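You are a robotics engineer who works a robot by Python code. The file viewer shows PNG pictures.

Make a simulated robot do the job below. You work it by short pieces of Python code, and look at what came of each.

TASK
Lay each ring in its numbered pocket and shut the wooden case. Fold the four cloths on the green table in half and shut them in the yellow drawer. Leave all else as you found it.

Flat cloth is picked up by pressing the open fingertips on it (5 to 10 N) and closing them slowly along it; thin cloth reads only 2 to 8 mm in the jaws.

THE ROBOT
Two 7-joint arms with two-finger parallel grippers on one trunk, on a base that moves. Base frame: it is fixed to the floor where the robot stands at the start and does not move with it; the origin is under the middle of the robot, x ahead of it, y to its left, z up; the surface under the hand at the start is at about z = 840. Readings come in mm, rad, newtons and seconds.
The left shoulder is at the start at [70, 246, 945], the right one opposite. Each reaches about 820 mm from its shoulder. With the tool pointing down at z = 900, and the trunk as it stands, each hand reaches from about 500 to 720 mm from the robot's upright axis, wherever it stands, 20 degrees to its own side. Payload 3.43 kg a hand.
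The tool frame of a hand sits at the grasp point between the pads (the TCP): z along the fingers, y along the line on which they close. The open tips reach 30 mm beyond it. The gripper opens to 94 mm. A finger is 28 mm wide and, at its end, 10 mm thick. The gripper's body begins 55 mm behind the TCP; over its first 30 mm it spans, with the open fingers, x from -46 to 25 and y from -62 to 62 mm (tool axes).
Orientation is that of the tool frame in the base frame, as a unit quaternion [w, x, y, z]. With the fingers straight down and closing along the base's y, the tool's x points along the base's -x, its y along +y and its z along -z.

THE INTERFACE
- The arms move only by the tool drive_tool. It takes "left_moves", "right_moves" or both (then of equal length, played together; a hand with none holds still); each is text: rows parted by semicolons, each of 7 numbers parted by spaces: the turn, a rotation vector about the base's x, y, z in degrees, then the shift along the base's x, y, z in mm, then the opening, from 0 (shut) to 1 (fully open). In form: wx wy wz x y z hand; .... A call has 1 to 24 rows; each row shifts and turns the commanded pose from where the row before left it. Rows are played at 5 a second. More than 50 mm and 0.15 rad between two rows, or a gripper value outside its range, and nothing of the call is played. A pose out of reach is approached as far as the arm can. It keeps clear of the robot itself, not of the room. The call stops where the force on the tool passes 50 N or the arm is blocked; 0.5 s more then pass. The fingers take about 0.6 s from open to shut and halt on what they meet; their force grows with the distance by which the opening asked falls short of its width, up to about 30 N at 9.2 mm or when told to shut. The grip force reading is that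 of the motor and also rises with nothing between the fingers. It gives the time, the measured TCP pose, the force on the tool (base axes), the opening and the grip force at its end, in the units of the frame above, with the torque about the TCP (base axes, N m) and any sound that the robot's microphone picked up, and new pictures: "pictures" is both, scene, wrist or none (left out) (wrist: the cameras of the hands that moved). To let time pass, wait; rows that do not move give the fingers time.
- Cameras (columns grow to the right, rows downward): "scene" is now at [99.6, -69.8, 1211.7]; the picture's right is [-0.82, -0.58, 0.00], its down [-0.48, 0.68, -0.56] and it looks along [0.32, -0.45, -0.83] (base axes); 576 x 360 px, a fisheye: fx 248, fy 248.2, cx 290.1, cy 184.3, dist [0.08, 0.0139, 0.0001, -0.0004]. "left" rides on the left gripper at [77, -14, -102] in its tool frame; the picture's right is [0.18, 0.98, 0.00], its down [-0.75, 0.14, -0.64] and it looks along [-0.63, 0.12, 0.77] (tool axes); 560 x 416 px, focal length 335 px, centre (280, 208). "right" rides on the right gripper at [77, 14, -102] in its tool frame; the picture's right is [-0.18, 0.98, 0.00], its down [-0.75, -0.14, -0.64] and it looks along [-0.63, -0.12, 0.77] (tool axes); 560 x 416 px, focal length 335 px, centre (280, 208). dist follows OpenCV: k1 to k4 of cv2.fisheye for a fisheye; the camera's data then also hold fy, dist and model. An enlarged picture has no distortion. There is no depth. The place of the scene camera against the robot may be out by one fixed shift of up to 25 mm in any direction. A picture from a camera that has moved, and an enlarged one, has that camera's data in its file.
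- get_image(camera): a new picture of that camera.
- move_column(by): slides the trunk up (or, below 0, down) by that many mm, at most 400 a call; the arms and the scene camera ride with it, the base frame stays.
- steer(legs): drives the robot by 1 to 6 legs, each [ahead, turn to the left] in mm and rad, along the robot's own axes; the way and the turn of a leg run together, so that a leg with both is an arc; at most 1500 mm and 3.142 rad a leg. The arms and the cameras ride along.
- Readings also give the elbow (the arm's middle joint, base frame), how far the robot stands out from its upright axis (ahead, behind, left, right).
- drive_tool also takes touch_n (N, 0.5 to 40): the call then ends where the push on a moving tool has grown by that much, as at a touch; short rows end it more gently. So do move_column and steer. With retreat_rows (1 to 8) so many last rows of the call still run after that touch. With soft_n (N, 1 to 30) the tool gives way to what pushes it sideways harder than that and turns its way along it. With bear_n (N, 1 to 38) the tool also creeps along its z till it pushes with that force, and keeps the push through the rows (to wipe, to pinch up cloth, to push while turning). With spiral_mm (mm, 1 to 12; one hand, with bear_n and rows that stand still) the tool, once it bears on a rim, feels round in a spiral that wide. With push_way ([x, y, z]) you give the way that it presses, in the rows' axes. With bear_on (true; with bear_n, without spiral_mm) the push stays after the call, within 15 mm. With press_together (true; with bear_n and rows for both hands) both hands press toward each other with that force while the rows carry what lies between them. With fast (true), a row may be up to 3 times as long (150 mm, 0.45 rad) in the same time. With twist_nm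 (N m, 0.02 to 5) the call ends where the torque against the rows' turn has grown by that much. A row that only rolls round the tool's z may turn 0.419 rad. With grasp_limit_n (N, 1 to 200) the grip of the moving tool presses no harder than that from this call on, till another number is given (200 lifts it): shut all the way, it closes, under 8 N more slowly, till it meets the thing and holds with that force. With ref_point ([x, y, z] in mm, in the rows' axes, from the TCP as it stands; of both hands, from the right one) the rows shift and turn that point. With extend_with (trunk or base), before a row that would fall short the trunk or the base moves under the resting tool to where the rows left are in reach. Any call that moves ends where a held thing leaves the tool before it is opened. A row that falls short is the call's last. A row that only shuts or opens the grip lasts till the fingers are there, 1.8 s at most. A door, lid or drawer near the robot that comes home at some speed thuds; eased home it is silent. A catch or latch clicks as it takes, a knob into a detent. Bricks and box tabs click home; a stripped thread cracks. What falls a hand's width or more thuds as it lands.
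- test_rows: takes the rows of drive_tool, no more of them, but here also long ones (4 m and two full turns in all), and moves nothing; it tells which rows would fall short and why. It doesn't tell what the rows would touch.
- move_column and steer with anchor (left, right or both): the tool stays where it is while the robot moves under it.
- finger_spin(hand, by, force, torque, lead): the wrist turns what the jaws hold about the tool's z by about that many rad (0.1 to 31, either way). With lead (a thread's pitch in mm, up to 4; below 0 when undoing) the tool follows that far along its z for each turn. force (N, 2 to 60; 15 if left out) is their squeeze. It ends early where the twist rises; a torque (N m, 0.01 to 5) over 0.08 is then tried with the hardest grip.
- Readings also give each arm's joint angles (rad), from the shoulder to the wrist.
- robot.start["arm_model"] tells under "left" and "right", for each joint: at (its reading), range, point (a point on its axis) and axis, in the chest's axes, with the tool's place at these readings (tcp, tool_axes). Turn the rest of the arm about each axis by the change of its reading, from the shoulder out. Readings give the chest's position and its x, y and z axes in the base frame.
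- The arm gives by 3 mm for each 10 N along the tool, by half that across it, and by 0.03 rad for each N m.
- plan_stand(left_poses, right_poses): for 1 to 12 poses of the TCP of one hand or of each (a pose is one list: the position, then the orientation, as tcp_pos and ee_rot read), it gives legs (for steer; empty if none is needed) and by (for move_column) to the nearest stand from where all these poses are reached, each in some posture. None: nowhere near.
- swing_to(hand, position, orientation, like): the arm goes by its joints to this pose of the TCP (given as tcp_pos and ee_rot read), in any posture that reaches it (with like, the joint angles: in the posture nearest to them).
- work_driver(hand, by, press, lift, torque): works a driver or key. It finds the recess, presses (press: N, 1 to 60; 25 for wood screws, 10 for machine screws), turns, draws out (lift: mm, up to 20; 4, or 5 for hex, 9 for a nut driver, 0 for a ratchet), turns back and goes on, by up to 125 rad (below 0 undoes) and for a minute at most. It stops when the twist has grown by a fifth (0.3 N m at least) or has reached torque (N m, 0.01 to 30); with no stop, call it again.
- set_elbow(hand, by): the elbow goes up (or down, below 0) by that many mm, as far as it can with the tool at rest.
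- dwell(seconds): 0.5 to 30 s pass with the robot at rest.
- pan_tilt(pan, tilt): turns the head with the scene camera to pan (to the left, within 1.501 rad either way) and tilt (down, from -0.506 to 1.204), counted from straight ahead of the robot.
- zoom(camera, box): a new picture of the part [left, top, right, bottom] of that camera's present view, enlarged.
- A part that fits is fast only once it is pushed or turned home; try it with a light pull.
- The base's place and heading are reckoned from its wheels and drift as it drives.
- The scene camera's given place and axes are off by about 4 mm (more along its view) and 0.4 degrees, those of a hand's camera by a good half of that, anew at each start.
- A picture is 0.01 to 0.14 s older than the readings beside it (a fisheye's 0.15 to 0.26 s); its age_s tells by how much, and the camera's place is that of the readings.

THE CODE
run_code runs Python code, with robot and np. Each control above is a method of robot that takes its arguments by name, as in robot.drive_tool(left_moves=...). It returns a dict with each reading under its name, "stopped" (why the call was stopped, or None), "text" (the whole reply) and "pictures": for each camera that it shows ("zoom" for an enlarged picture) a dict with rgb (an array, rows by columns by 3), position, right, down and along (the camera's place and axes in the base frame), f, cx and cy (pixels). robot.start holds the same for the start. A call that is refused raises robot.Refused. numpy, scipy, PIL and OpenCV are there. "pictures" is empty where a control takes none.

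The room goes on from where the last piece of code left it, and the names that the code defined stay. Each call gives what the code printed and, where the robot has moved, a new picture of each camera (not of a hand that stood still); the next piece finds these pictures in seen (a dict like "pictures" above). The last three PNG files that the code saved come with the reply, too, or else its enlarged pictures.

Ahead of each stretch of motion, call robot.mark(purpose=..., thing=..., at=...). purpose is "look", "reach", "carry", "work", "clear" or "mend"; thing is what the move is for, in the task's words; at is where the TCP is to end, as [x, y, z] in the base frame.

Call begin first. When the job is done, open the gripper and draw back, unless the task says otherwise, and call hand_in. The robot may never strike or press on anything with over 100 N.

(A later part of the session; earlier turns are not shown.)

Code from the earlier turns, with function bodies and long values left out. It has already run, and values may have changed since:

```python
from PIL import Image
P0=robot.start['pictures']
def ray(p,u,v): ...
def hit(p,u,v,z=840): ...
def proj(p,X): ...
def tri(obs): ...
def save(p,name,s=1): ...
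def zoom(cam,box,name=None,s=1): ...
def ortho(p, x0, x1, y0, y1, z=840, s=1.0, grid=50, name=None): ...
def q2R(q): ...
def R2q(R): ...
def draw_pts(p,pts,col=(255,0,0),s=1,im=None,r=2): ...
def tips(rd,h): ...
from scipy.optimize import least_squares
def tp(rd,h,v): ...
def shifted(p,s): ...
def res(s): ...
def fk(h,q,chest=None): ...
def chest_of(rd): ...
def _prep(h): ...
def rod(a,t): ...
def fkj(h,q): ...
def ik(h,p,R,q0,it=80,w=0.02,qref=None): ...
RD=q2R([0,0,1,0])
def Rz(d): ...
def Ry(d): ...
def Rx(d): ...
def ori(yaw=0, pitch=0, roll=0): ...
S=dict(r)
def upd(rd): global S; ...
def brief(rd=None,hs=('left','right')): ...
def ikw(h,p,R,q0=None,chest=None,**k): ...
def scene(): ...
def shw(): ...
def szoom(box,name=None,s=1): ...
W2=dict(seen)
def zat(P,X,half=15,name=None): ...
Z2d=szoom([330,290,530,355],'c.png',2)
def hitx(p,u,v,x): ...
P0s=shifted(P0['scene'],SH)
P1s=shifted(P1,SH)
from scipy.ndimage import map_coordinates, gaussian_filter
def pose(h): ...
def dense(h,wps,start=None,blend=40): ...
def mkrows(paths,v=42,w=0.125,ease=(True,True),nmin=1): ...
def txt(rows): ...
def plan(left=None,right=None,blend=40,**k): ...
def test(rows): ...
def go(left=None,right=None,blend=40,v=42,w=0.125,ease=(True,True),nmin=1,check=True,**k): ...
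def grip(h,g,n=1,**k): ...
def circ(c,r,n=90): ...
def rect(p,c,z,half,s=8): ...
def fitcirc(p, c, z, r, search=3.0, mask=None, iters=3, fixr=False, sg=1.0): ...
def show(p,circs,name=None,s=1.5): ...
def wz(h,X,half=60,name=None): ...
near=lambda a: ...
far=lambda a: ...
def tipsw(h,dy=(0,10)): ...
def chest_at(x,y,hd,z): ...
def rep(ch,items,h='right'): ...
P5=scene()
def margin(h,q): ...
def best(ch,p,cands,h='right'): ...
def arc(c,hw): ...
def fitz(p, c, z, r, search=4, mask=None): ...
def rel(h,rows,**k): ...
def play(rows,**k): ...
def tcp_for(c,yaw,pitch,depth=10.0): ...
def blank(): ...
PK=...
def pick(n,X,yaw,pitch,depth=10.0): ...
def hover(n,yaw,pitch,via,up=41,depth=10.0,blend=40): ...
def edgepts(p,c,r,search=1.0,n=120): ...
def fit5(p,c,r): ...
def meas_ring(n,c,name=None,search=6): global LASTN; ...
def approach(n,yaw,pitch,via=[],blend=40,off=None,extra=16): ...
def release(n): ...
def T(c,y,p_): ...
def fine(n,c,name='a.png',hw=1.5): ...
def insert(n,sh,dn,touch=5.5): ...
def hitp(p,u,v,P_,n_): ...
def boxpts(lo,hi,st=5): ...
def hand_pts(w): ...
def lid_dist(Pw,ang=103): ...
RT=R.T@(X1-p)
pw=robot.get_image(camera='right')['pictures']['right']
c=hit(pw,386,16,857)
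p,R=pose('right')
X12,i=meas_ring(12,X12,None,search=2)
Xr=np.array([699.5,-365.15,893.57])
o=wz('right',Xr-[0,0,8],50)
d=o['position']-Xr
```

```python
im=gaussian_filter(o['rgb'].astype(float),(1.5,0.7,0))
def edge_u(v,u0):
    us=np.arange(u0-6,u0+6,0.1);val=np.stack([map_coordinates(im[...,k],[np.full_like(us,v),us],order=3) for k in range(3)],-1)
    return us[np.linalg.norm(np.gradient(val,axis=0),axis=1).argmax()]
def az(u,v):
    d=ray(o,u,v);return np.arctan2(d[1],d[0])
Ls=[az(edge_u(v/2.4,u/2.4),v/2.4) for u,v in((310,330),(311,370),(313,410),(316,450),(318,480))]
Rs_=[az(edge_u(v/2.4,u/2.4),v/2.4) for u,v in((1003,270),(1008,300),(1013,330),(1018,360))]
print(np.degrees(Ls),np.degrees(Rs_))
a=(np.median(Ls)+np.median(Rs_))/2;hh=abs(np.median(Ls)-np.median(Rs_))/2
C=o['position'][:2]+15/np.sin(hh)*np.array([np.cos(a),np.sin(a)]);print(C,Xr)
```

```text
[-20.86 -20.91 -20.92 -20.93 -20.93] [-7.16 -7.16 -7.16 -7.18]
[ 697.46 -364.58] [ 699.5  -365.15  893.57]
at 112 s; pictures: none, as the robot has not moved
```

```python
p,R=pose('right');RT=R.T@(Xr-p)
X=insert(10,np.array([8.2,-1.1]),25.8)
```

```text
STOPPED: stopped in row 7 (right hand): the force on the tool changed by as much as was asked; the commanded pose now lies on the row's line, as far along as the tool got
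right [ 700.9 -365.8  893.7] z [ 0.54 -0.08 -0.84] y [0.14 0.99 0.  ] w 28.9 gf 29.8 F [0.4, -0.1, -0.5] q [ 1.41  1.45  1.62  2.05 -1.73 -1.29  1.27]
base [160.3, -1.2, 0.031] chest [159.6, -0.7, 1092.0] t 114.4 []
moved [  8.6  -0.3 -23.6] wanted [ 8.2 -1.1] -25.8
ring 10 [ 707.72 -365.36  871.36] 0.001 1.0 | 5dof [ 707.24 -365.24  871.62] tilt deg [ 0.16 -0.01] 0.013
at 114 s; pictures: scene, right, a.png
```

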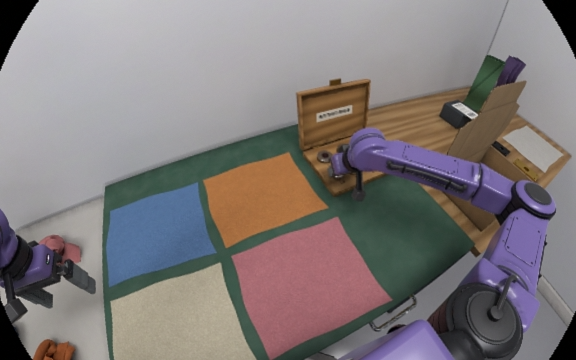

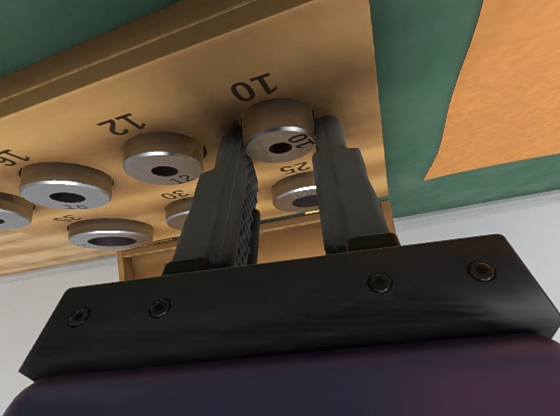

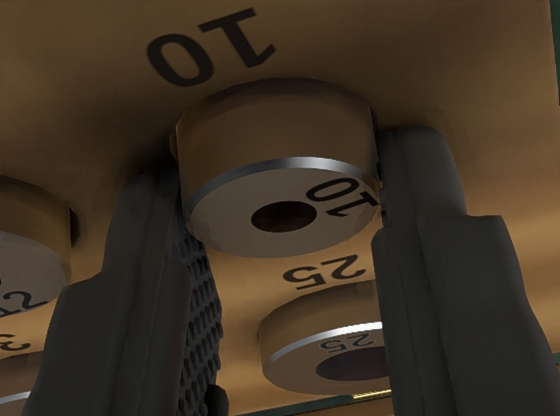

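```python
p=release(10)
X,i=meas_ring(10,[707,-365.3,868.3],None,search=2)
X12,i=meas_ring(12,X12,None,search=2)
ZL10=szoom([290,70,380,160],'a.png',2)
robot.mark(purpose='reach',thing='lid of the wooden case',at=[880,-455,1075])
go(right=[(p+[-5,0,50],None,0.42),([770,-440,1040],ori(2,40),0.6),([815,-455,1100],ori(2,40),0.68)],blend=40)
brief(hs=['right'])
WL=wz('right',[895,-452,1060],130,'b.png');WLf=robot.get_image(camera='right')['pictures']['right']
```

```text
ring 10 [ 707.92 -365.35  869.  ] 0.001 1.0 | 5dof [ 707.26 -365.18  869.37] tilt deg [0.29 0.03] 0.017
ring 12 [ 713.35 -426.41  863.81] 0.238 0.825 | 5dof [ 711.93 -425.42  864.64] tilt deg [-0.15 -0.15] 0.327
right [ 813.7 -453.8 1098.6] z [ 0.64  0.02 -0.77] y [-0.04  1.   -0.  ] w 64.2 gf 0.1 F [0.3, -0.1, 0.2] q [ 1.71  1.17  1.83  1.35 -1.28 -1.51  0.61]
base [160.3, -1.2, 0.031] chest [159.6, -1.0, 1091.1] t 117.2 []
at 117 s; pictures: scene, right, a.png, b.png
```

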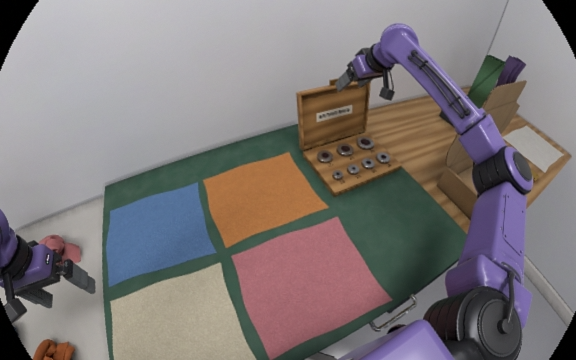

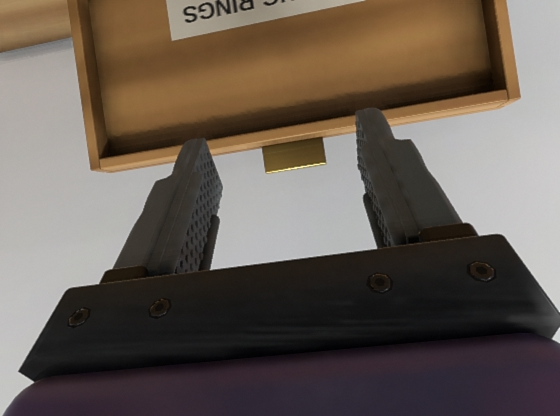

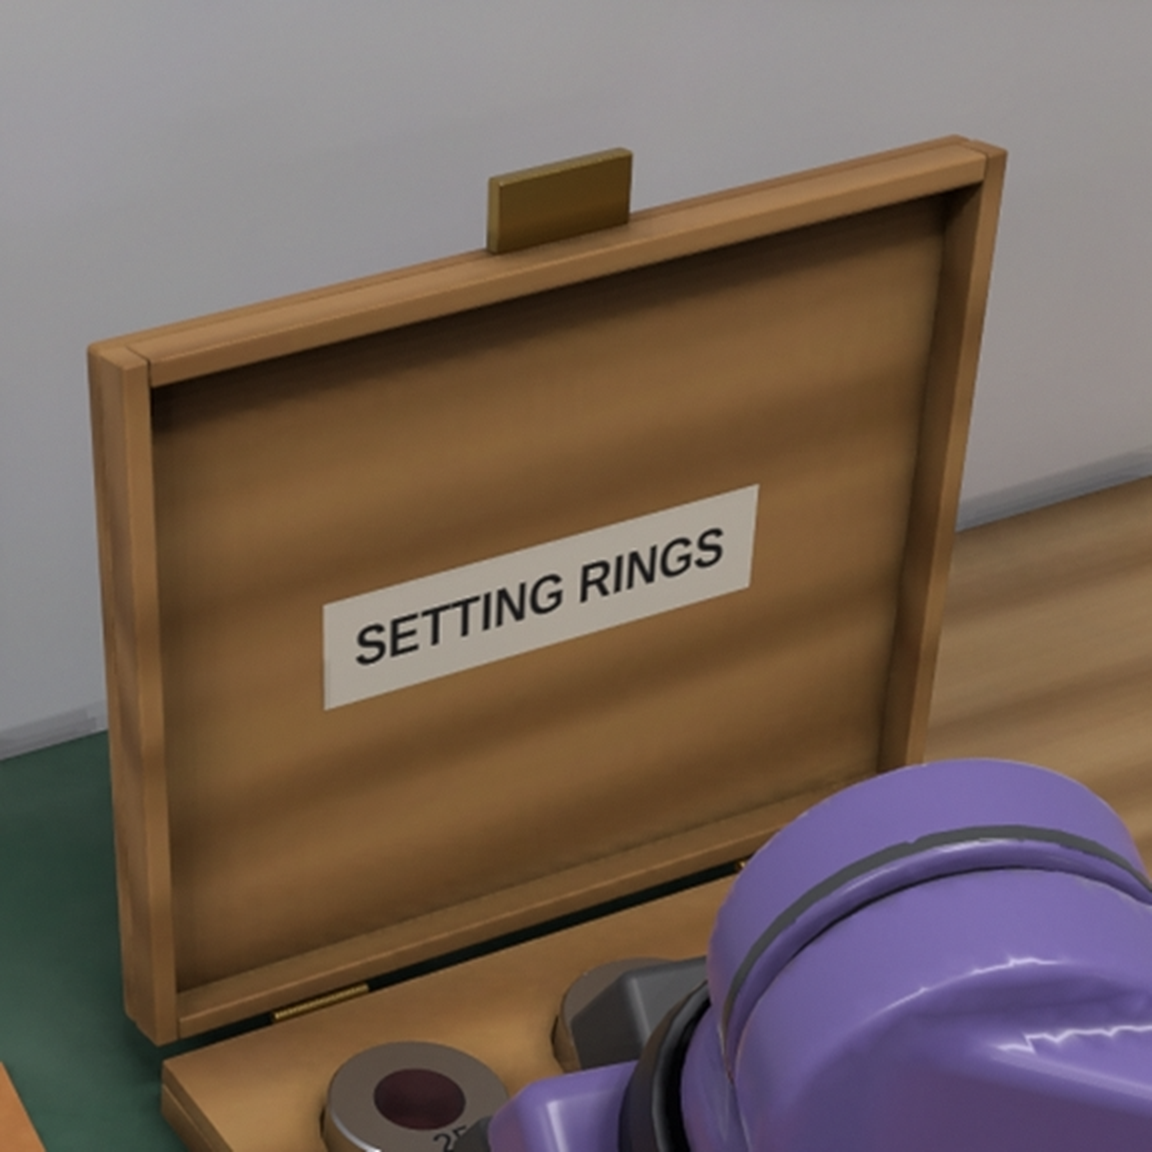

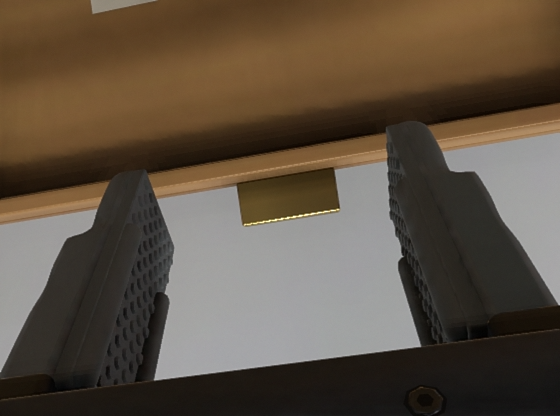

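```python
ZC=szoom([305,125,405,200],'c.png',2)
w1=zoom('right',[70,130,140,190]);w2=zoom('right',[470,60,540,130]);w3=zoom('right',[255,125,335,185])
m=np.hstack([w1['rgb'],w2['rgb'],w3['rgb']]);Image.fromarray(m).save('a.png');print(m.shape)
```

```text
(416, 1680, 3)
at 117 s; pictures: c.png, a.png
```

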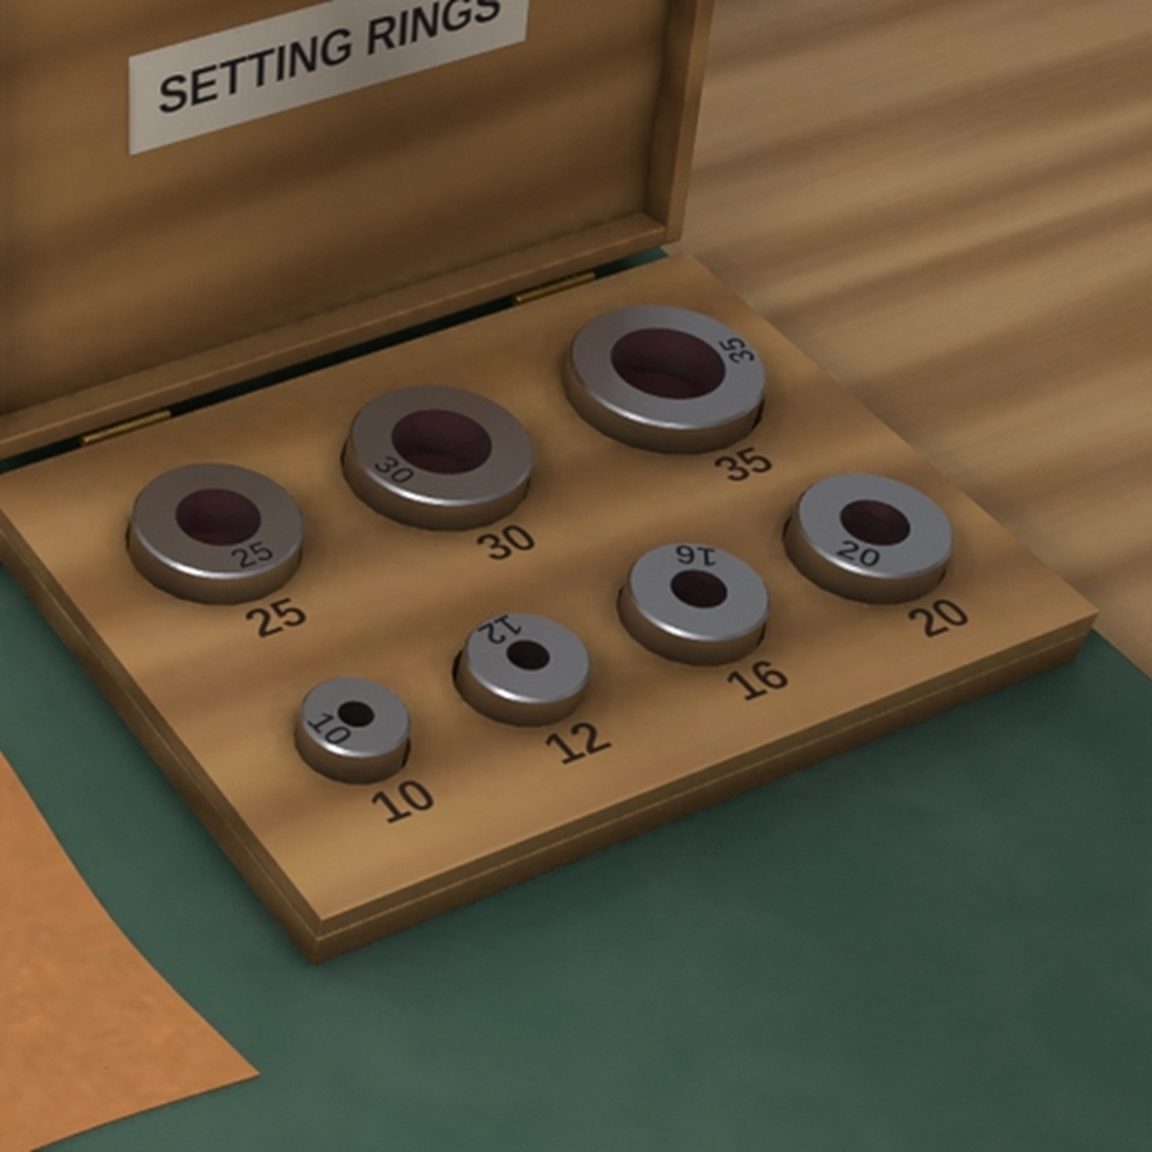

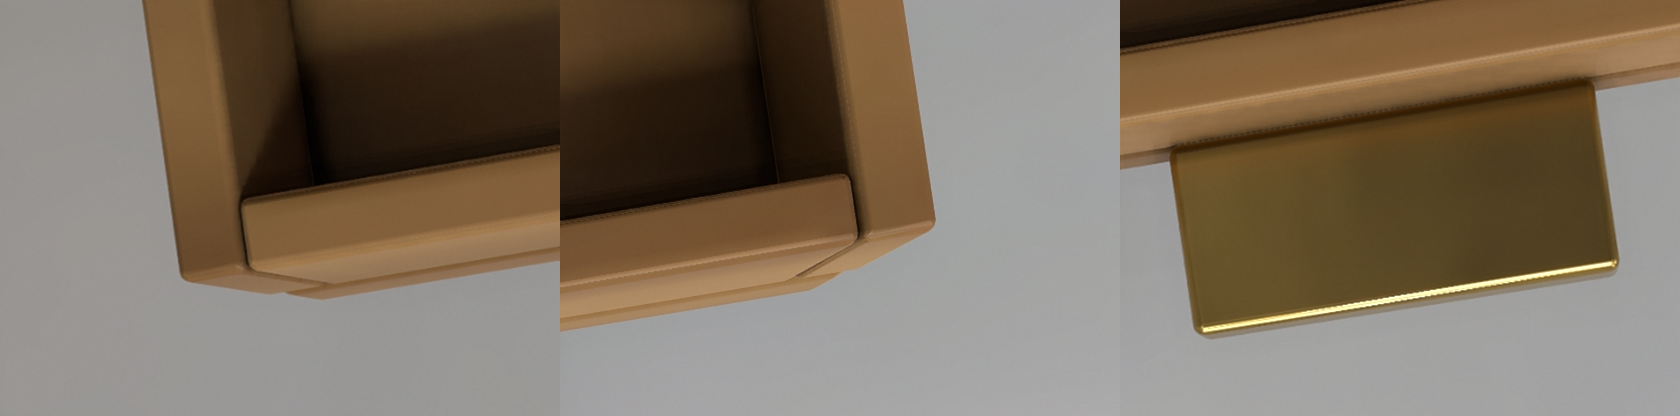

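```python
def lidframe(v,ang=None):
    H=v[:3];yw=np.radians(v[3]);a=np.radians(v[4] if ang is None else ang)
    ex=np.array([np.cos(yw),np.sin(yw),0]);ey=np.array([-np.sin(yw),np.cos(yw),0]);ez=np.array([0,0,1.])
    return H,-ex*np.cos(a)+ez*np.sin(a),ey,ex*np.sin(a)+ez*np.cos(a)
def lp(v,u,y,n,ang=None):
    H,U,Y,N=lidframe(v,ang);return H+U*u+Y*y+N*n
def resid(v):
    L,W,n0,tl,tw,g=v[5:11];s=v[11:14];o=[]
    def ad(p,X,u,vv,sc=False):
        pp=shifted(p,s) if sc else p
        o.extend((proj(pp,X)-[u,vv])*np.linalg.norm(X-pp['position'])/pp['f'])
    ad(w1,lp(v,L,-W,0),182,279);ad(w2,lp(v,L,W,0),376,224)
    ad(w3,lp(v,L,-tw,n0),51,152);ad(w3,lp(v,L,tw,n0),474,82);ad(w3,lp(v,L+tl,-tw,n0),76,334);ad(w3,lp(v,L+tl,tw,n0),498,266)
    for X,u,vv in((lp(v,L,W,0),124,368),(lp(v,L,-W,0),1007,152),(lp(v,L+tl,tw,n0),499,182),(lp(v,L+tl,-tw,n0),632,152),(lp(v,L,tw,n0),499,253),(lp(v,L,-tw,n0),629,222),(lp(v,g,W,0),163,1045),(lp(v,g,W,0,0),163,1058)): ad(ZL10,X,u/2,vv/2,True)
    for X,u,vv in((lp(v,L,W,0,0),322,921),(lp(v,L,-W,0,0),1098,612),(lp(v,g,-W,0,0),688,252),(lp(v,g,-W,0),682,238)): ad(ZC,X,u/2,vv/2,True)
    FL=lp(v,L,W,0,0);o.extend((FL-np.array([706.1-52,-365.8+39.4,856.7]))*0.7)
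    return np.array(o)
so=least_squares(resid,[850,-452,857,2,102,193,133,10,20,20,3,0,0,0]);LV=so.x;print(LV);print(np.round(so.fun,1))
print('tab centre',lp(LV,LV[5]+LV[8]/2,0,LV[7]+2),'closed',lp(LV,LV[5]+LV[8]/2,0,LV[7]+2,0))
```

```text
[ 849.91 -450.39  857.68    1.81   99.8   193.03  131.79   13.08   17.69   19.83    2.97    1.07    3.42    3.  ]
[ 0.2 -0.3 -0.5  1.   0.  -0.6 -0.3 -0.4  0.1 -0.2 -0.1  0.1  0.8 -0.1  1.1 -0.8  0.   0.1  0.1 -0.3 -0.7  0.7 -0.3  0.4 -0.9  0.3  0.6  0.9  0.2 -0.3 -0.1
 -0.1 -0.8 -0.6 -0.2 -0.2 -0.9  1.1  0.7]
tab centre [ 899.13 -448.83 1054.04] closed [ 648.14 -456.77  872.76]
at 117 s; pictures: none, as the robot has not moved
```

```python
LT=LV.copy();LT[:3]+=[0,-2.3,3.3]
def lidtcp(ang,p_):
    R=ori(LT[3],p_);return lp(LT,207.5,0,15,ang)-R@np.array([0,0,26]),R
t,R=lidtcp(LT[4],35);print(t)
robot.mark(purpose='reach',thing='tab of the lid',at=t.tolist())
go(right=[(t+[-22,0,14],R,0.62),(t,R,0.6)],v=25,blend=15)
brief(hs=['right'])
o=wz('right',lp(LV,202,0,13),80,'a.png')
P11=scene();zz=zat(P11,lp(LV,202,0,13),14,'b.png')
```

```text
[ 885.1  -451.57 1084.19]
right [ 885.4 -452.1 1083.4] z [ 0.57  0.02 -0.82] y [-0.03  1.   -0.  ] w 57.2 gf 0.0 F [0.1, -1.0, -0.2] q [ 1.75  0.82  1.78  0.81 -1.25 -1.54  0.42]
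base [160.3, -1.2, 0.031] chest [159.7, -0.9, 1091.1] t 118.7 []
at 119 s; pictures: scene, right, a.png, b.png
```

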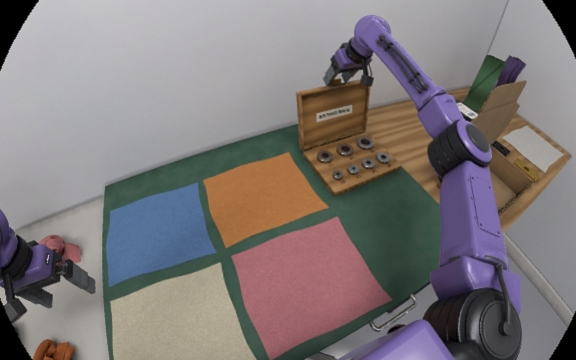

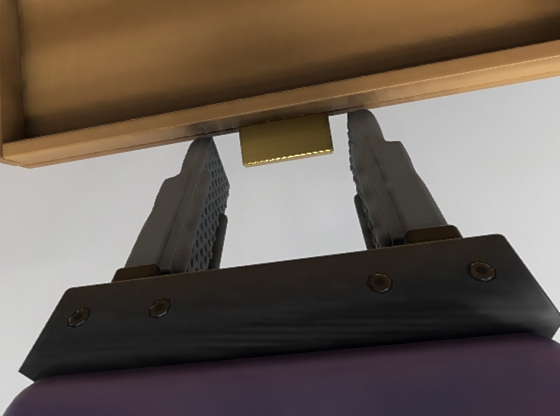

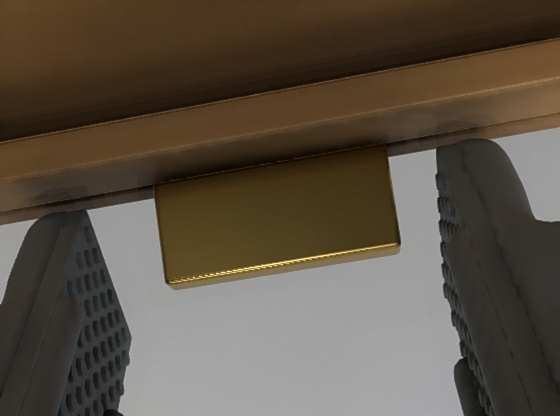

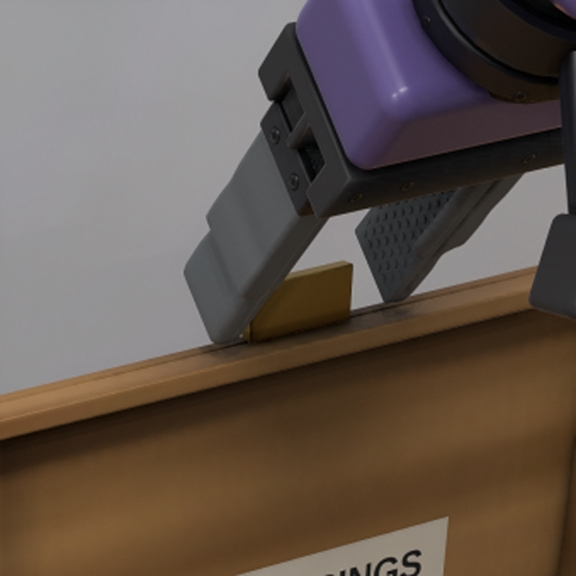

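```python
rel('right',[[0,1.4,0,0.5]],grasp_limit_n=10)
grip('right',0.0);brief(hs=['right'])
assert 36<S['right_grip_width']<42
LT[1]+=1.0
tend,Rend=lidtcp(0,48)
robot.mark(purpose='work',thing='lid of the wooden case',at=tend.tolist())
wps=[(*lidtcp(a,np.interp(a,[0,LT[4]],[48,35])),0) for a in np.linspace(LT[4],3.0,26)[1:]]
rows=plan(right=wps,blend=0,v=19);print(len(rows['right']),test(rows))
play(rows);brief(hs=['right'])
P11=scene();zz=zat(P11,lp(LV,202,0,13,0),30,'b.png')
```

```text
right [ 886.  -450.6 1083.1] z [ 0.57  0.02 -0.82] y [-0.03  1.    0.  ] w 39.5 gf 9.2 F [0.9, 1.5, 0.3] q [ 1.75  0.81  1.78  0.8  -1.25 -1.53  0.42]
base [160.3, -1.2, 0.033] chest [159.6, -0.8, 1091.1] t 120.8 []
21 every row is in reach
right [ 625.7 -458.   902.9] z [ 0.74  0.02 -0.67] y [-0.03  1.   -0.  ] w 39.5 gf 8.8 F [3.2, -0.1, -1.6] q [ 1.52  1.98  1.42  2.21 -1.83 -0.69  0.63]
base [160.3, -1.2, 0.033] chest [161.2, -0.2, 1093.7] t 125.6 []
at 126 s; pictures: scene, right, b.png
```

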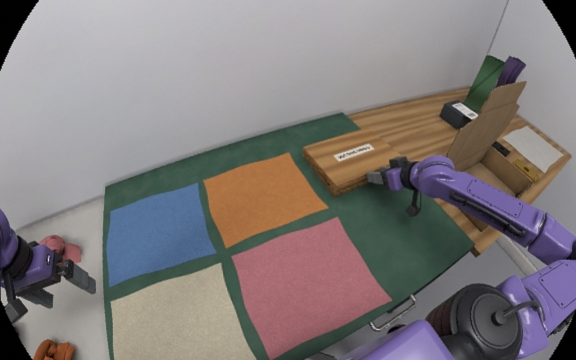

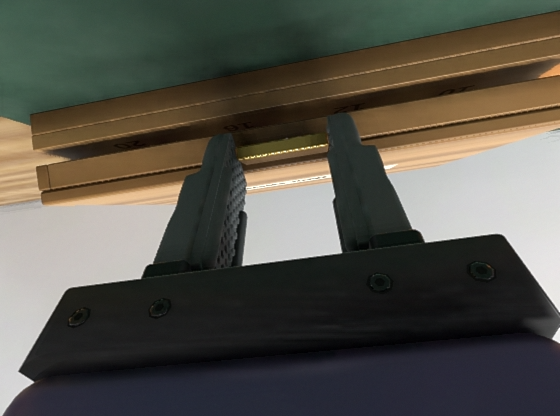

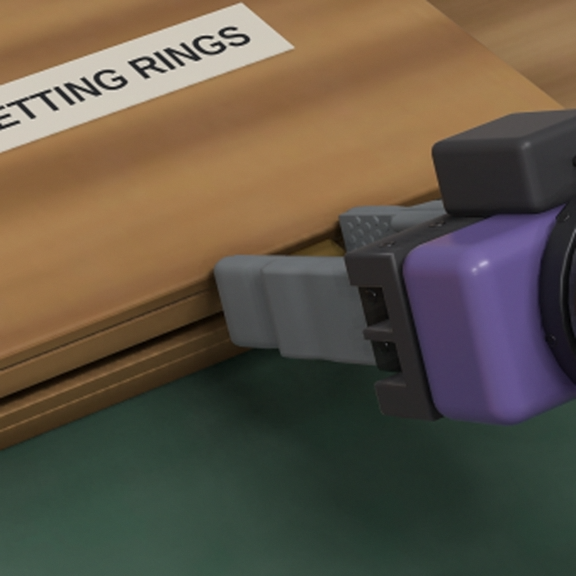

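```python
p0=pose('right')[0]
rel('right',[[-0.9,0,-3],[-0.6,0,-3],[0,0,-2.5],[0,0,-2],[0,0,-2],[0,0,-2],[0,0,-1.5]],touch_n=5);brief(hs=['right']);print(pose('right')[0]-p0)
o=wz('right',lp(LV,193,0,5,0),200,'a.png')
```

```text
STOPPED: stopped in row 6 (right hand): the force on the tool changed by as much as was asked; the commanded pose now lies on the row's line, as far along as the tool got
right [ 623.8 -459.   896. ] z [ 0.75  0.02 -0.67] y [-0.03  1.   -0.  ] w 39.5 gf 9.3 F [1.5, 2.7, 1.0] q [ 1.52  1.97  1.39  2.21 -1.87 -0.67  0.63]
base [160.3, -1.2, 0.031] chest [161.0, 0.0, 1092.1] t 127.4 []
[-1.9 -1.  -6.9]
at 127 s; pictures: scene, right, a.png
```

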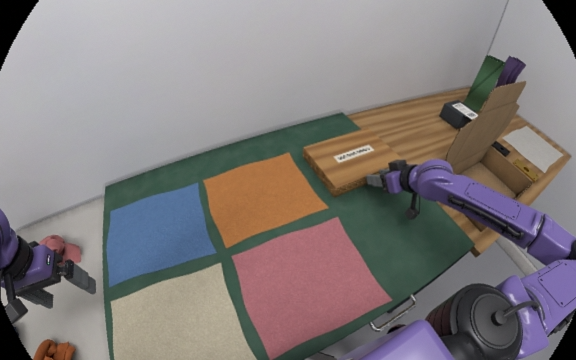

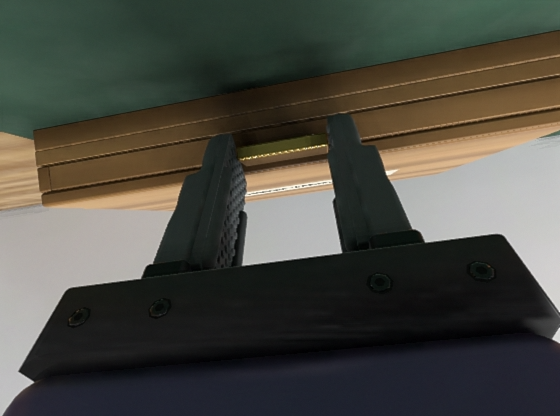

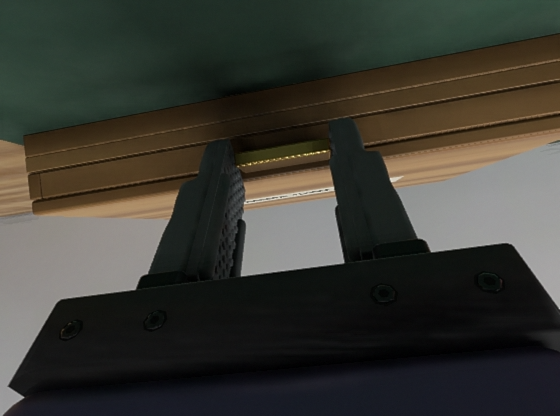

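```python
a,b=P0['right'],W2['right']
for n_,o in (('post R base',[(a,264,121.5),(b,268,62),(Z2d,514/2,466/2)]),('post L base',[(a,448.5,82),(b,395,32),(Z2d,294/2,449/2)]),
 ('bar R',[(a,258,70),(b,265,27),(Z2d,537/2,537/2)]),('bar L',[(a,451,27),(Z2d,316/2,520/2)]),('front low R',[(a,116,131.5),(b,162,72),(Z2d,705/2,496/2)]),
 ('front low L',[(Z2d,54/2,449/2),(P0s,555/2.5,637/2.5),(P1s,887/2.5,764/2.5)]),('label R',[(a,270,137)])):
    if len(o)>1: X,e=tri(o);print(n_,X,np.round(e,1))
print('table edge',hit(b,62,125,838),hit(b,555,17,838),hit(a,200,185,838))
P12=scene();ortho(P12,250,1000,-650,400,z=836,s=1.3,name='o.png');
```

```text
post R base [ 339.52 -402.62  744.6 ] [1.1 1.1 0.4]
post L base [ 334.55 -263.64  744.85] [0.4 0.5 0.3]
bar R [ 301.36 -398.36  747.36] [1.9 2.6 1.1]
bar L [ 296.48 -266.97  746.26] [0.4 0.4]
front low R [ 337.87 -536.93  717.32] [0.6 2.7 3.3]
front low L [ 332.25 -117.34  692.73] [0.3 0.9 1.2]
table edge [ 333.77 -604.68  838.  ] [ 321.39 -164.28  838.  ] [ 327.61 -432.1   838.  ]
at 127 s; pictures: o.png
```

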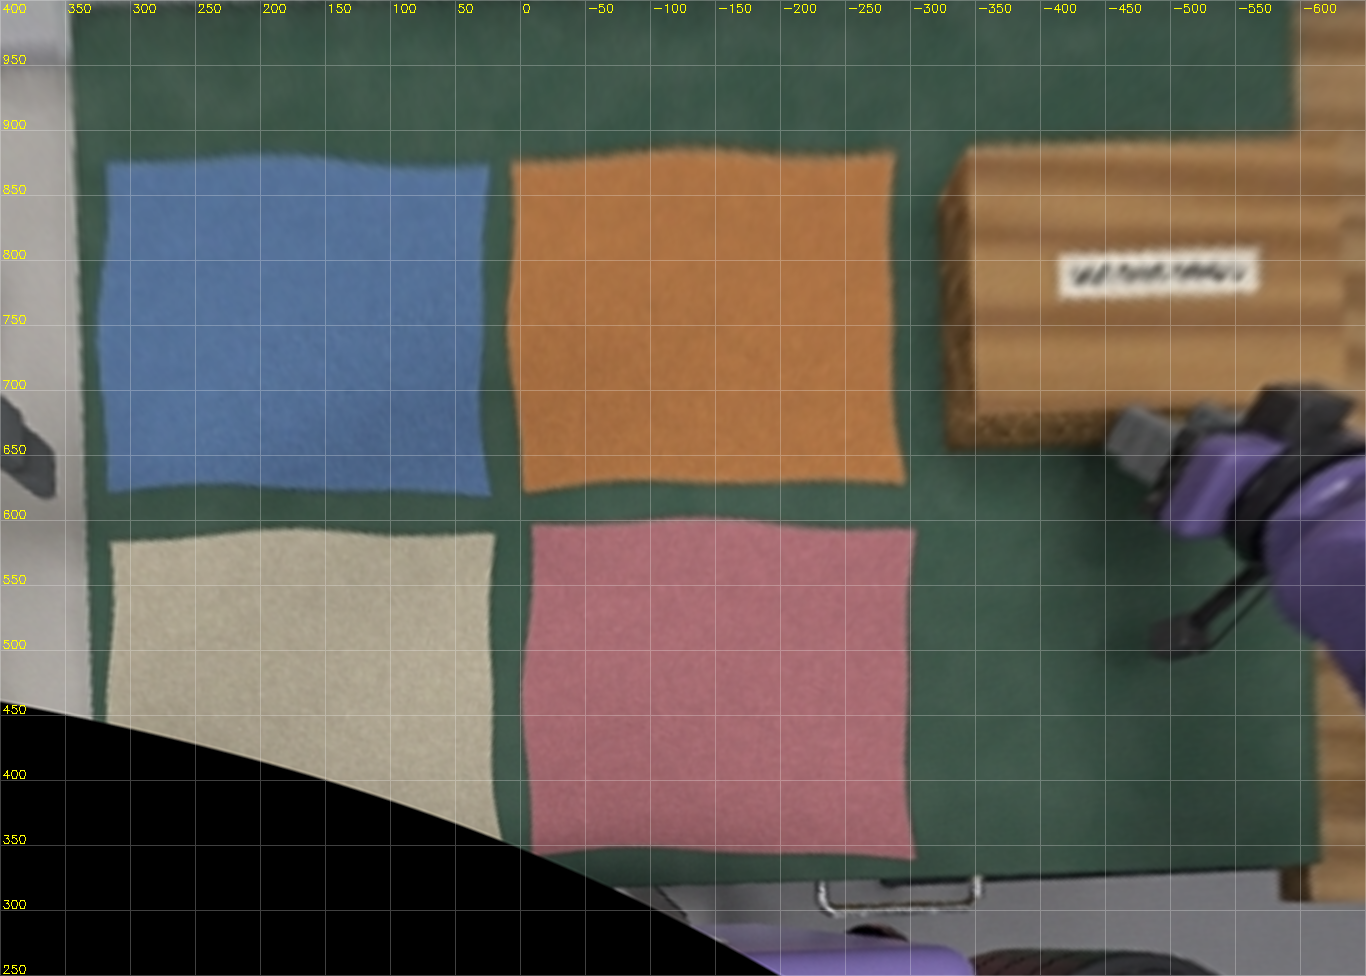

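```python
a=ortho(P5,-1400,400,-600,1400,z=0,s=0.5,grid=200,name='a.png');b=ortho(P0s,-1400,400,-1600,400,z=0,s=0.5,grid=200,name='b.png')
print(hit(P0s,493,286,30))
```

```text
[-715.99 -820.16   30.  ]
at 127 s; pictures: a.png, b.png
```

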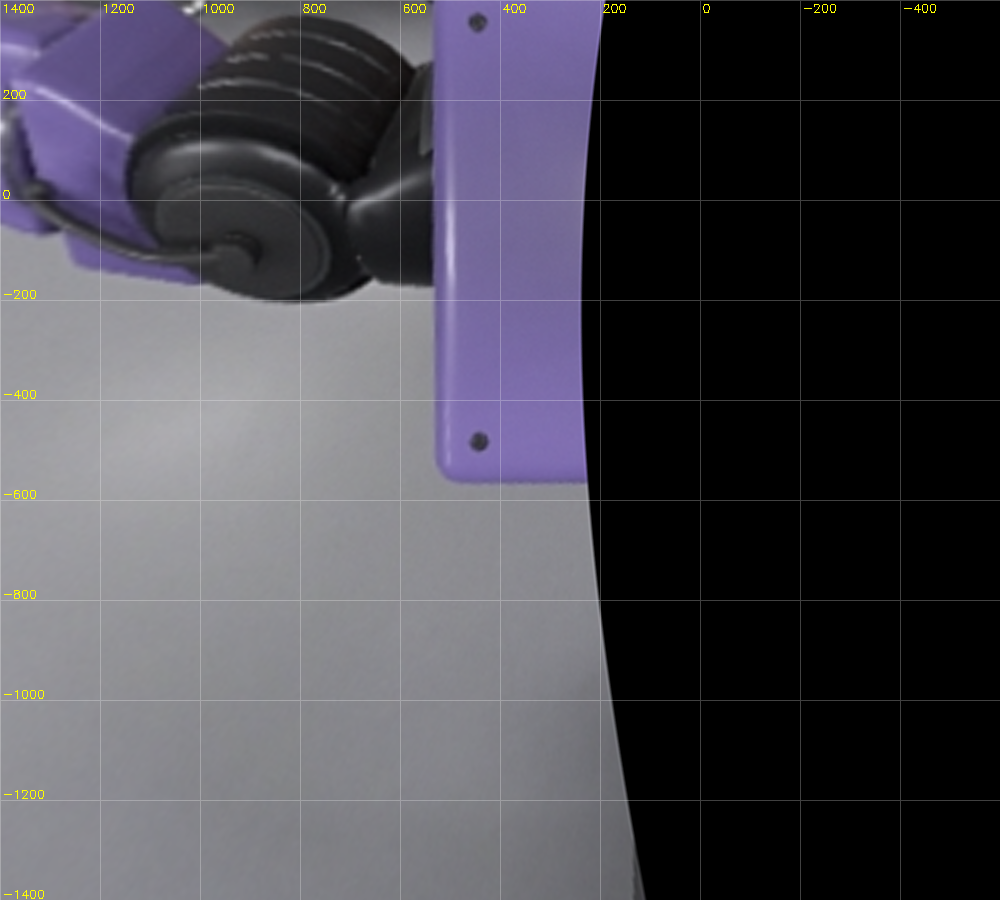

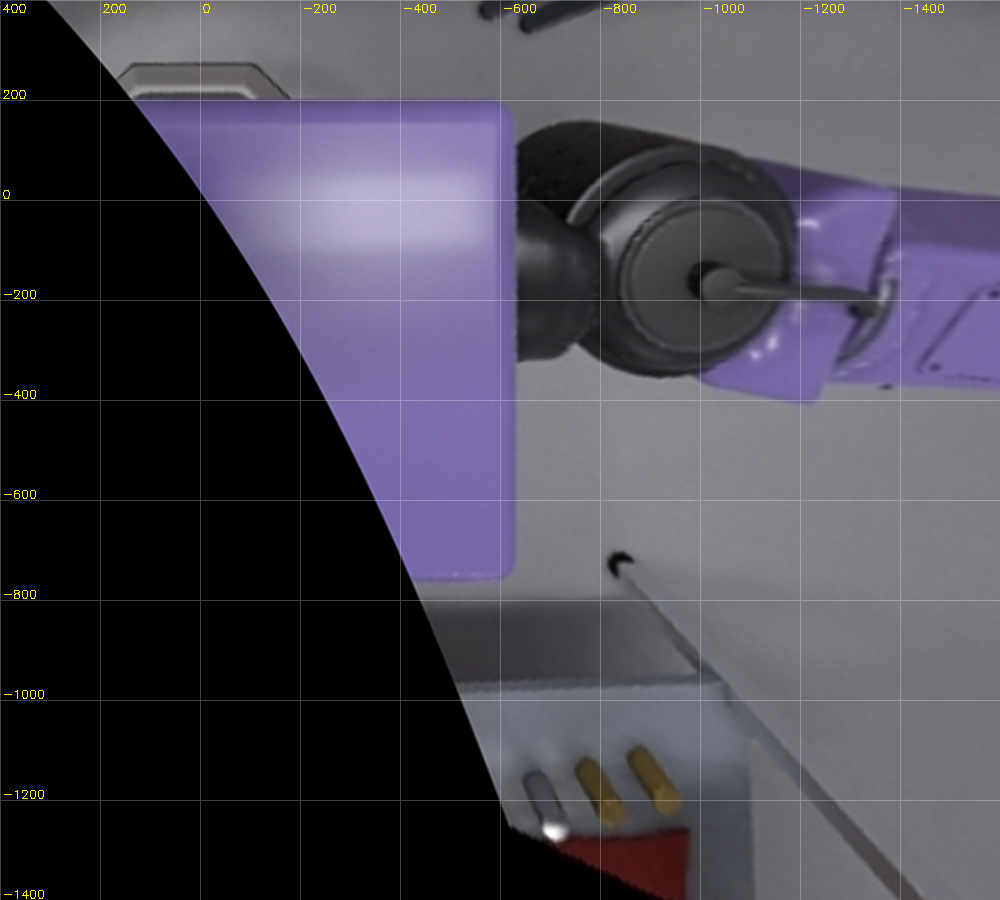

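```python
robot.mark(purpose='clear',thing='wooden case',at=[560,-420,960])
grip('right',0.6,grasp_limit_n=200)
p=pose('right')[0]
def oriS(yaw,pitch,spin): return Rz(yaw)@Ry(-pitch)@Rz(spin)@RD
go(right=[(p+[-30,0,22],None,0.6),([575,-420,965],oriS(2,35,35),0.5)],blend=20);brief(hs=['right'])
ZC2=szoom([295,120,415,205],'c.png',1.5)
robot.mark(purpose='look',thing='room behind the base',at=S['right_tcp_pos'])
upd(robot.pan_tilt(pan=-1.5,tilt=0.95));P13=scene();save(P13,'a.png',2)
ortho(P13,-1400,400,-1400,600,z=0,s=0.5,grid=200,name='b.png');
```

```text
right [ 577.  -419.5  964.8] z [ 0.57  0.02 -0.82] y [-0.5   0.8  -0.33] w 47.1 gf 0.0 F [0.5, 1.5, 0.8] q [ 1.48  2.02  1.74  2.37 -1.37 -1.23  0.14]
base [160.3, -1.2, 0.031] chest [161.0, -0.4, 1092.2] t 130.6 []
at 132 s; pictures: scene, right, c.png, a.png, b.png
```

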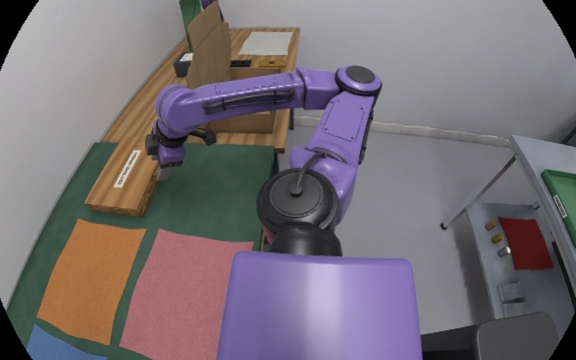

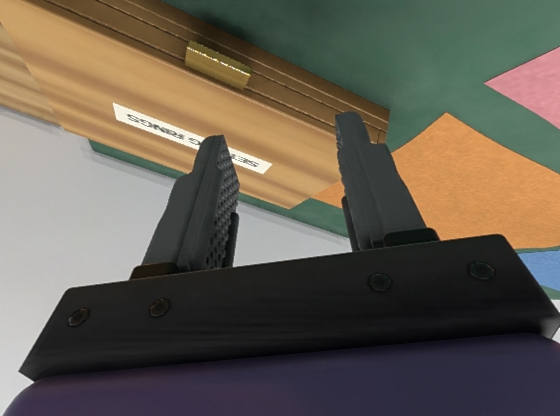

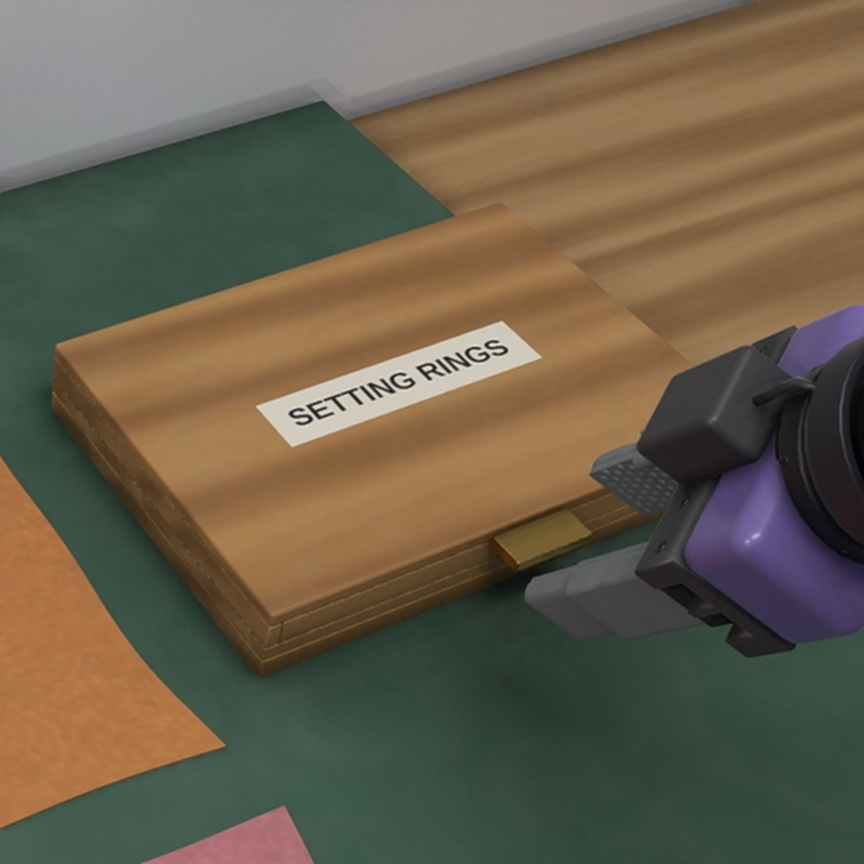

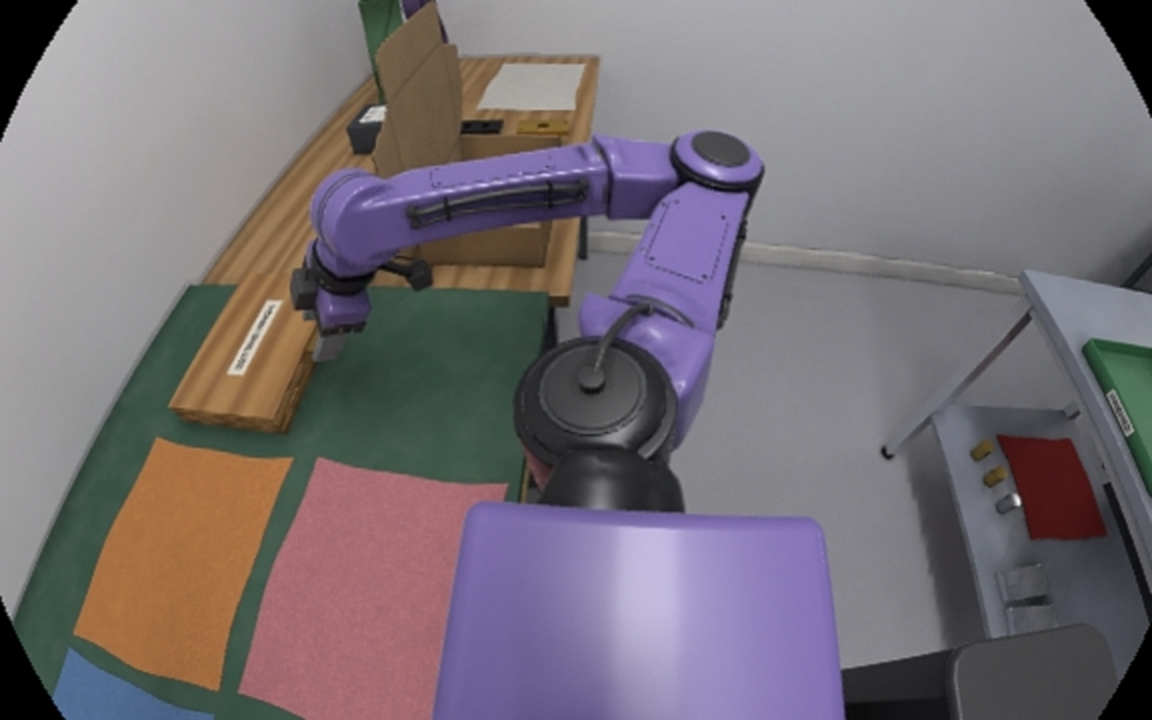

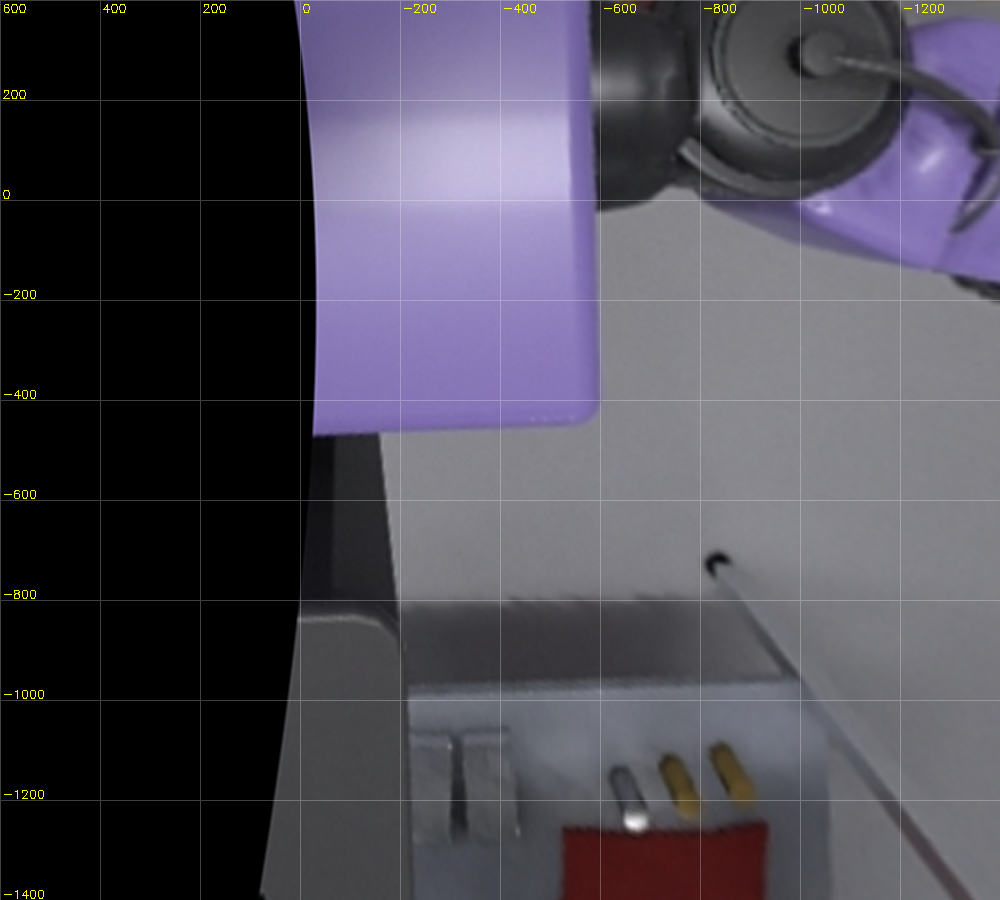

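```python
for uv in((950,655),(1100,630),(845,670)):
    for z in(1100,1200): print(uv,hit(P13,uv[0]/2,uv[1]/2,z)-[160,0,0])
print('cart top edge',hit(P13,1022/2,272/2,850),hit(P13,1150/2,520/2,850))
RL=ori(2-90);RR=ori(2+90)
def chk(name,ch,items):
    print(name)
    for n,h,p,R in items:
        q,e,pts=ikw(h,p,R,q0=[1.7,1.2,1.5,1.8,-1,-1.7,0],chest=ch,it=40);print('  ',n,h[0],q,round(e,1),'m %.2f'%margin(h,q),'elbow',pts[3].round(0))
for bx in(-130,-200):
    ch=chest_at(bx,0,-28,1092)
    chk('B %d'%bx,ch,[('handle','right',[289,-333,753],oriS(2,50,90)),('open','right',[-10,-343,753],oriS(2,50,90)),
     ('lay0','left',[280,-210,880],RL),('lay0','right',[280,-450,880],RR),('lay1','left',[120,-215,735],RL),('lay1','right',[120,-455,735],RR),
     ('lay1t','left',[120,-215,735],oriS(2,30,-90)),('lay1t','right',[120,-455,735],oriS(2,30,90))])
chk('pink',chest_at(-130,0,-12,1092),[('p','left',[470,-32,872],RL),('p','right',[470,-272,872],RR)])
chk('beige',chest_at(-130,0,12,1092),[('p','left',[462,288,872],RL),('p','right',[465,48,872],RR)])
chk('orange',chest_at(160,0,-10,1092),[('p','left',[750,-20,872],RL),('p','right',[755,-260,872],RR)])
chk('blue',chest_at(160,0,10,1092),[('p','left',[750,295,872],RL),('p','right',[748,55,872],RR)])
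```

```text
(950, 655) [-144.82 -104.74 1100.  ]
(950, 655) [ -68.08  -98.33 1200.  ]
(1100, 630) [-277.8  -108.16 1100.  ]
(1100, 630) [-153.36 -100.52 1200.  ]
(845, 670) [ -74.3  -100.25 1100.  ]
(845, 670) [ -22.86  -95.45 1200.  ]
cart top edge [-590.96 -793.86  850.  ] [-618.23 -273.23  850.  ]
B -130
   handle r [ 1.06  0.87  1.49  1.94 -2.68 -0.79 -0.23] 0.0 m 0.19 elbow [-119. -514.  988.]
   open r [ 1.72  2.36  0.33  2.49 -2.6  -0.33 -1.46] 56.6 m 0.02 elbow [-452. -347. 1035.]
   lay0 l [ 1.74  0.35  1.33  1.69 -0.94 -1.64  0.76] 0.0 m 0.75 elbow [ 327.  116. 1133.]
   lay0 r [ 1.66  0.7   1.39  1.46 -0.95 -1.75 -0.81] 0.0 m 1.05 elbow [ -49. -508. 1107.]
   lay1 l [ 1.38  0.09  1.24  1.78 -1.39 -1.52  1.16] 0.0 m 0.49 elbow [ 298.   51. 1028.]
   lay1 r [ 1.38  1.14  1.29  1.94 -1.42 -1.4  -0.84] 0.0 m 0.57 elbow [-177. -539. 1057.]
   lay1t l [ 1.33 -0.14  1.16  1.75 -1.48 -2.07  1.68] 0.0 m 0.26 elbow [ 256.   -3. 1013.]
   lay1t r [ 1.25  1.43  1.27  2.15 -2.05 -0.71 -0.91] 0.0 m 0.37 elbow [-260. -529. 1062.]
B -200
   handle r [ 1.14  0.67  1.48  1.68 -2.55 -0.72 -0.32] 0.0 m 0.31 elbow [-132. -493.  988.]
   open r [ 1.25  1.58  0.85  2.49 -2.84 -0.71  0.11] 238.5 m 0.02 elbow [-380. -511. 1068.]
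   lay0 l [ 1.72  0.36  1.32  1.5  -0.92 -1.66  0.56] 0.0 m 0.76 elbow [ 259.  120. 1126.]
   lay0 r [ 1.62  0.43  1.41  1.05 -0.91 -1.77 -0.93] 0.0 m 0.70 elbow [ -54. -462. 1101.]
   lay1 l [ 1.42  0.2   1.24  1.71 -1.35 -1.47  0.95] 0.0 m 0.60 elbow [ 242.   76. 1039.]
   lay1 r [ 1.4   0.92  1.32  1.7  -1.33 -1.42 -0.86] 0.0 m 0.81 elbow [-183. -529. 1051.]
   lay1t l [ 1.4  -0.01  1.15  1.74 -1.57 -1.92  1.47] 0.0 m 0.40 elbow [ 214.   27. 1030.]
   lay1t r [ 1.27  1.2   1.33  1.96 -1.96 -0.77 -0.88] 0.0 m 0.55 elbow [-266. -537. 1047.]
pink
   p l [ 1.66  0.36  1.34  1.22 -0.91 -1.7   0.03] 0.0 m 0.76 elbow [ 280.  241. 1109.]
   p r [ 1.61  0.32  1.39  0.94 -0.9  -1.75 -0.66] 0.0 m 0.59 elbow [ 152. -375. 1097.]
beige
   p l [ 1.62  0.38  1.38  1.   -0.91 -1.74 -0.6 ] 0.0 m 0.65 elbow [ 145.  391. 1099.]
   p r [ 1.65  0.32  1.35  1.2  -0.91 -1.7  -0.02] 0.0 m 0.72 elbow [ 280. -228. 1108.]
orange
   p l [ 1.66  0.35  1.35  1.25 -0.91 -1.7   0.03] 0.0 m 0.75 elbow [ 561.  254. 1110.]
   p r [ 1.62  0.39  1.38  1.05 -0.91 -1.74 -0.6 ] 0.0 m 0.70 elbow [ 446. -386. 1100.]
blue
   p l [ 1.63  0.47  1.37  1.08 -0.91 -1.74 -0.58] 0.0 m 0.73 elbow [ 435.  405. 1101.]
   p r [ 1.64  0.24  1.36  1.15 -0.9  -1.71 -0.02] 0.0 m 0.64 elbow [ 562. -221. 1107.]
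at 132 s; pictures: none, as the robot has not moved
```

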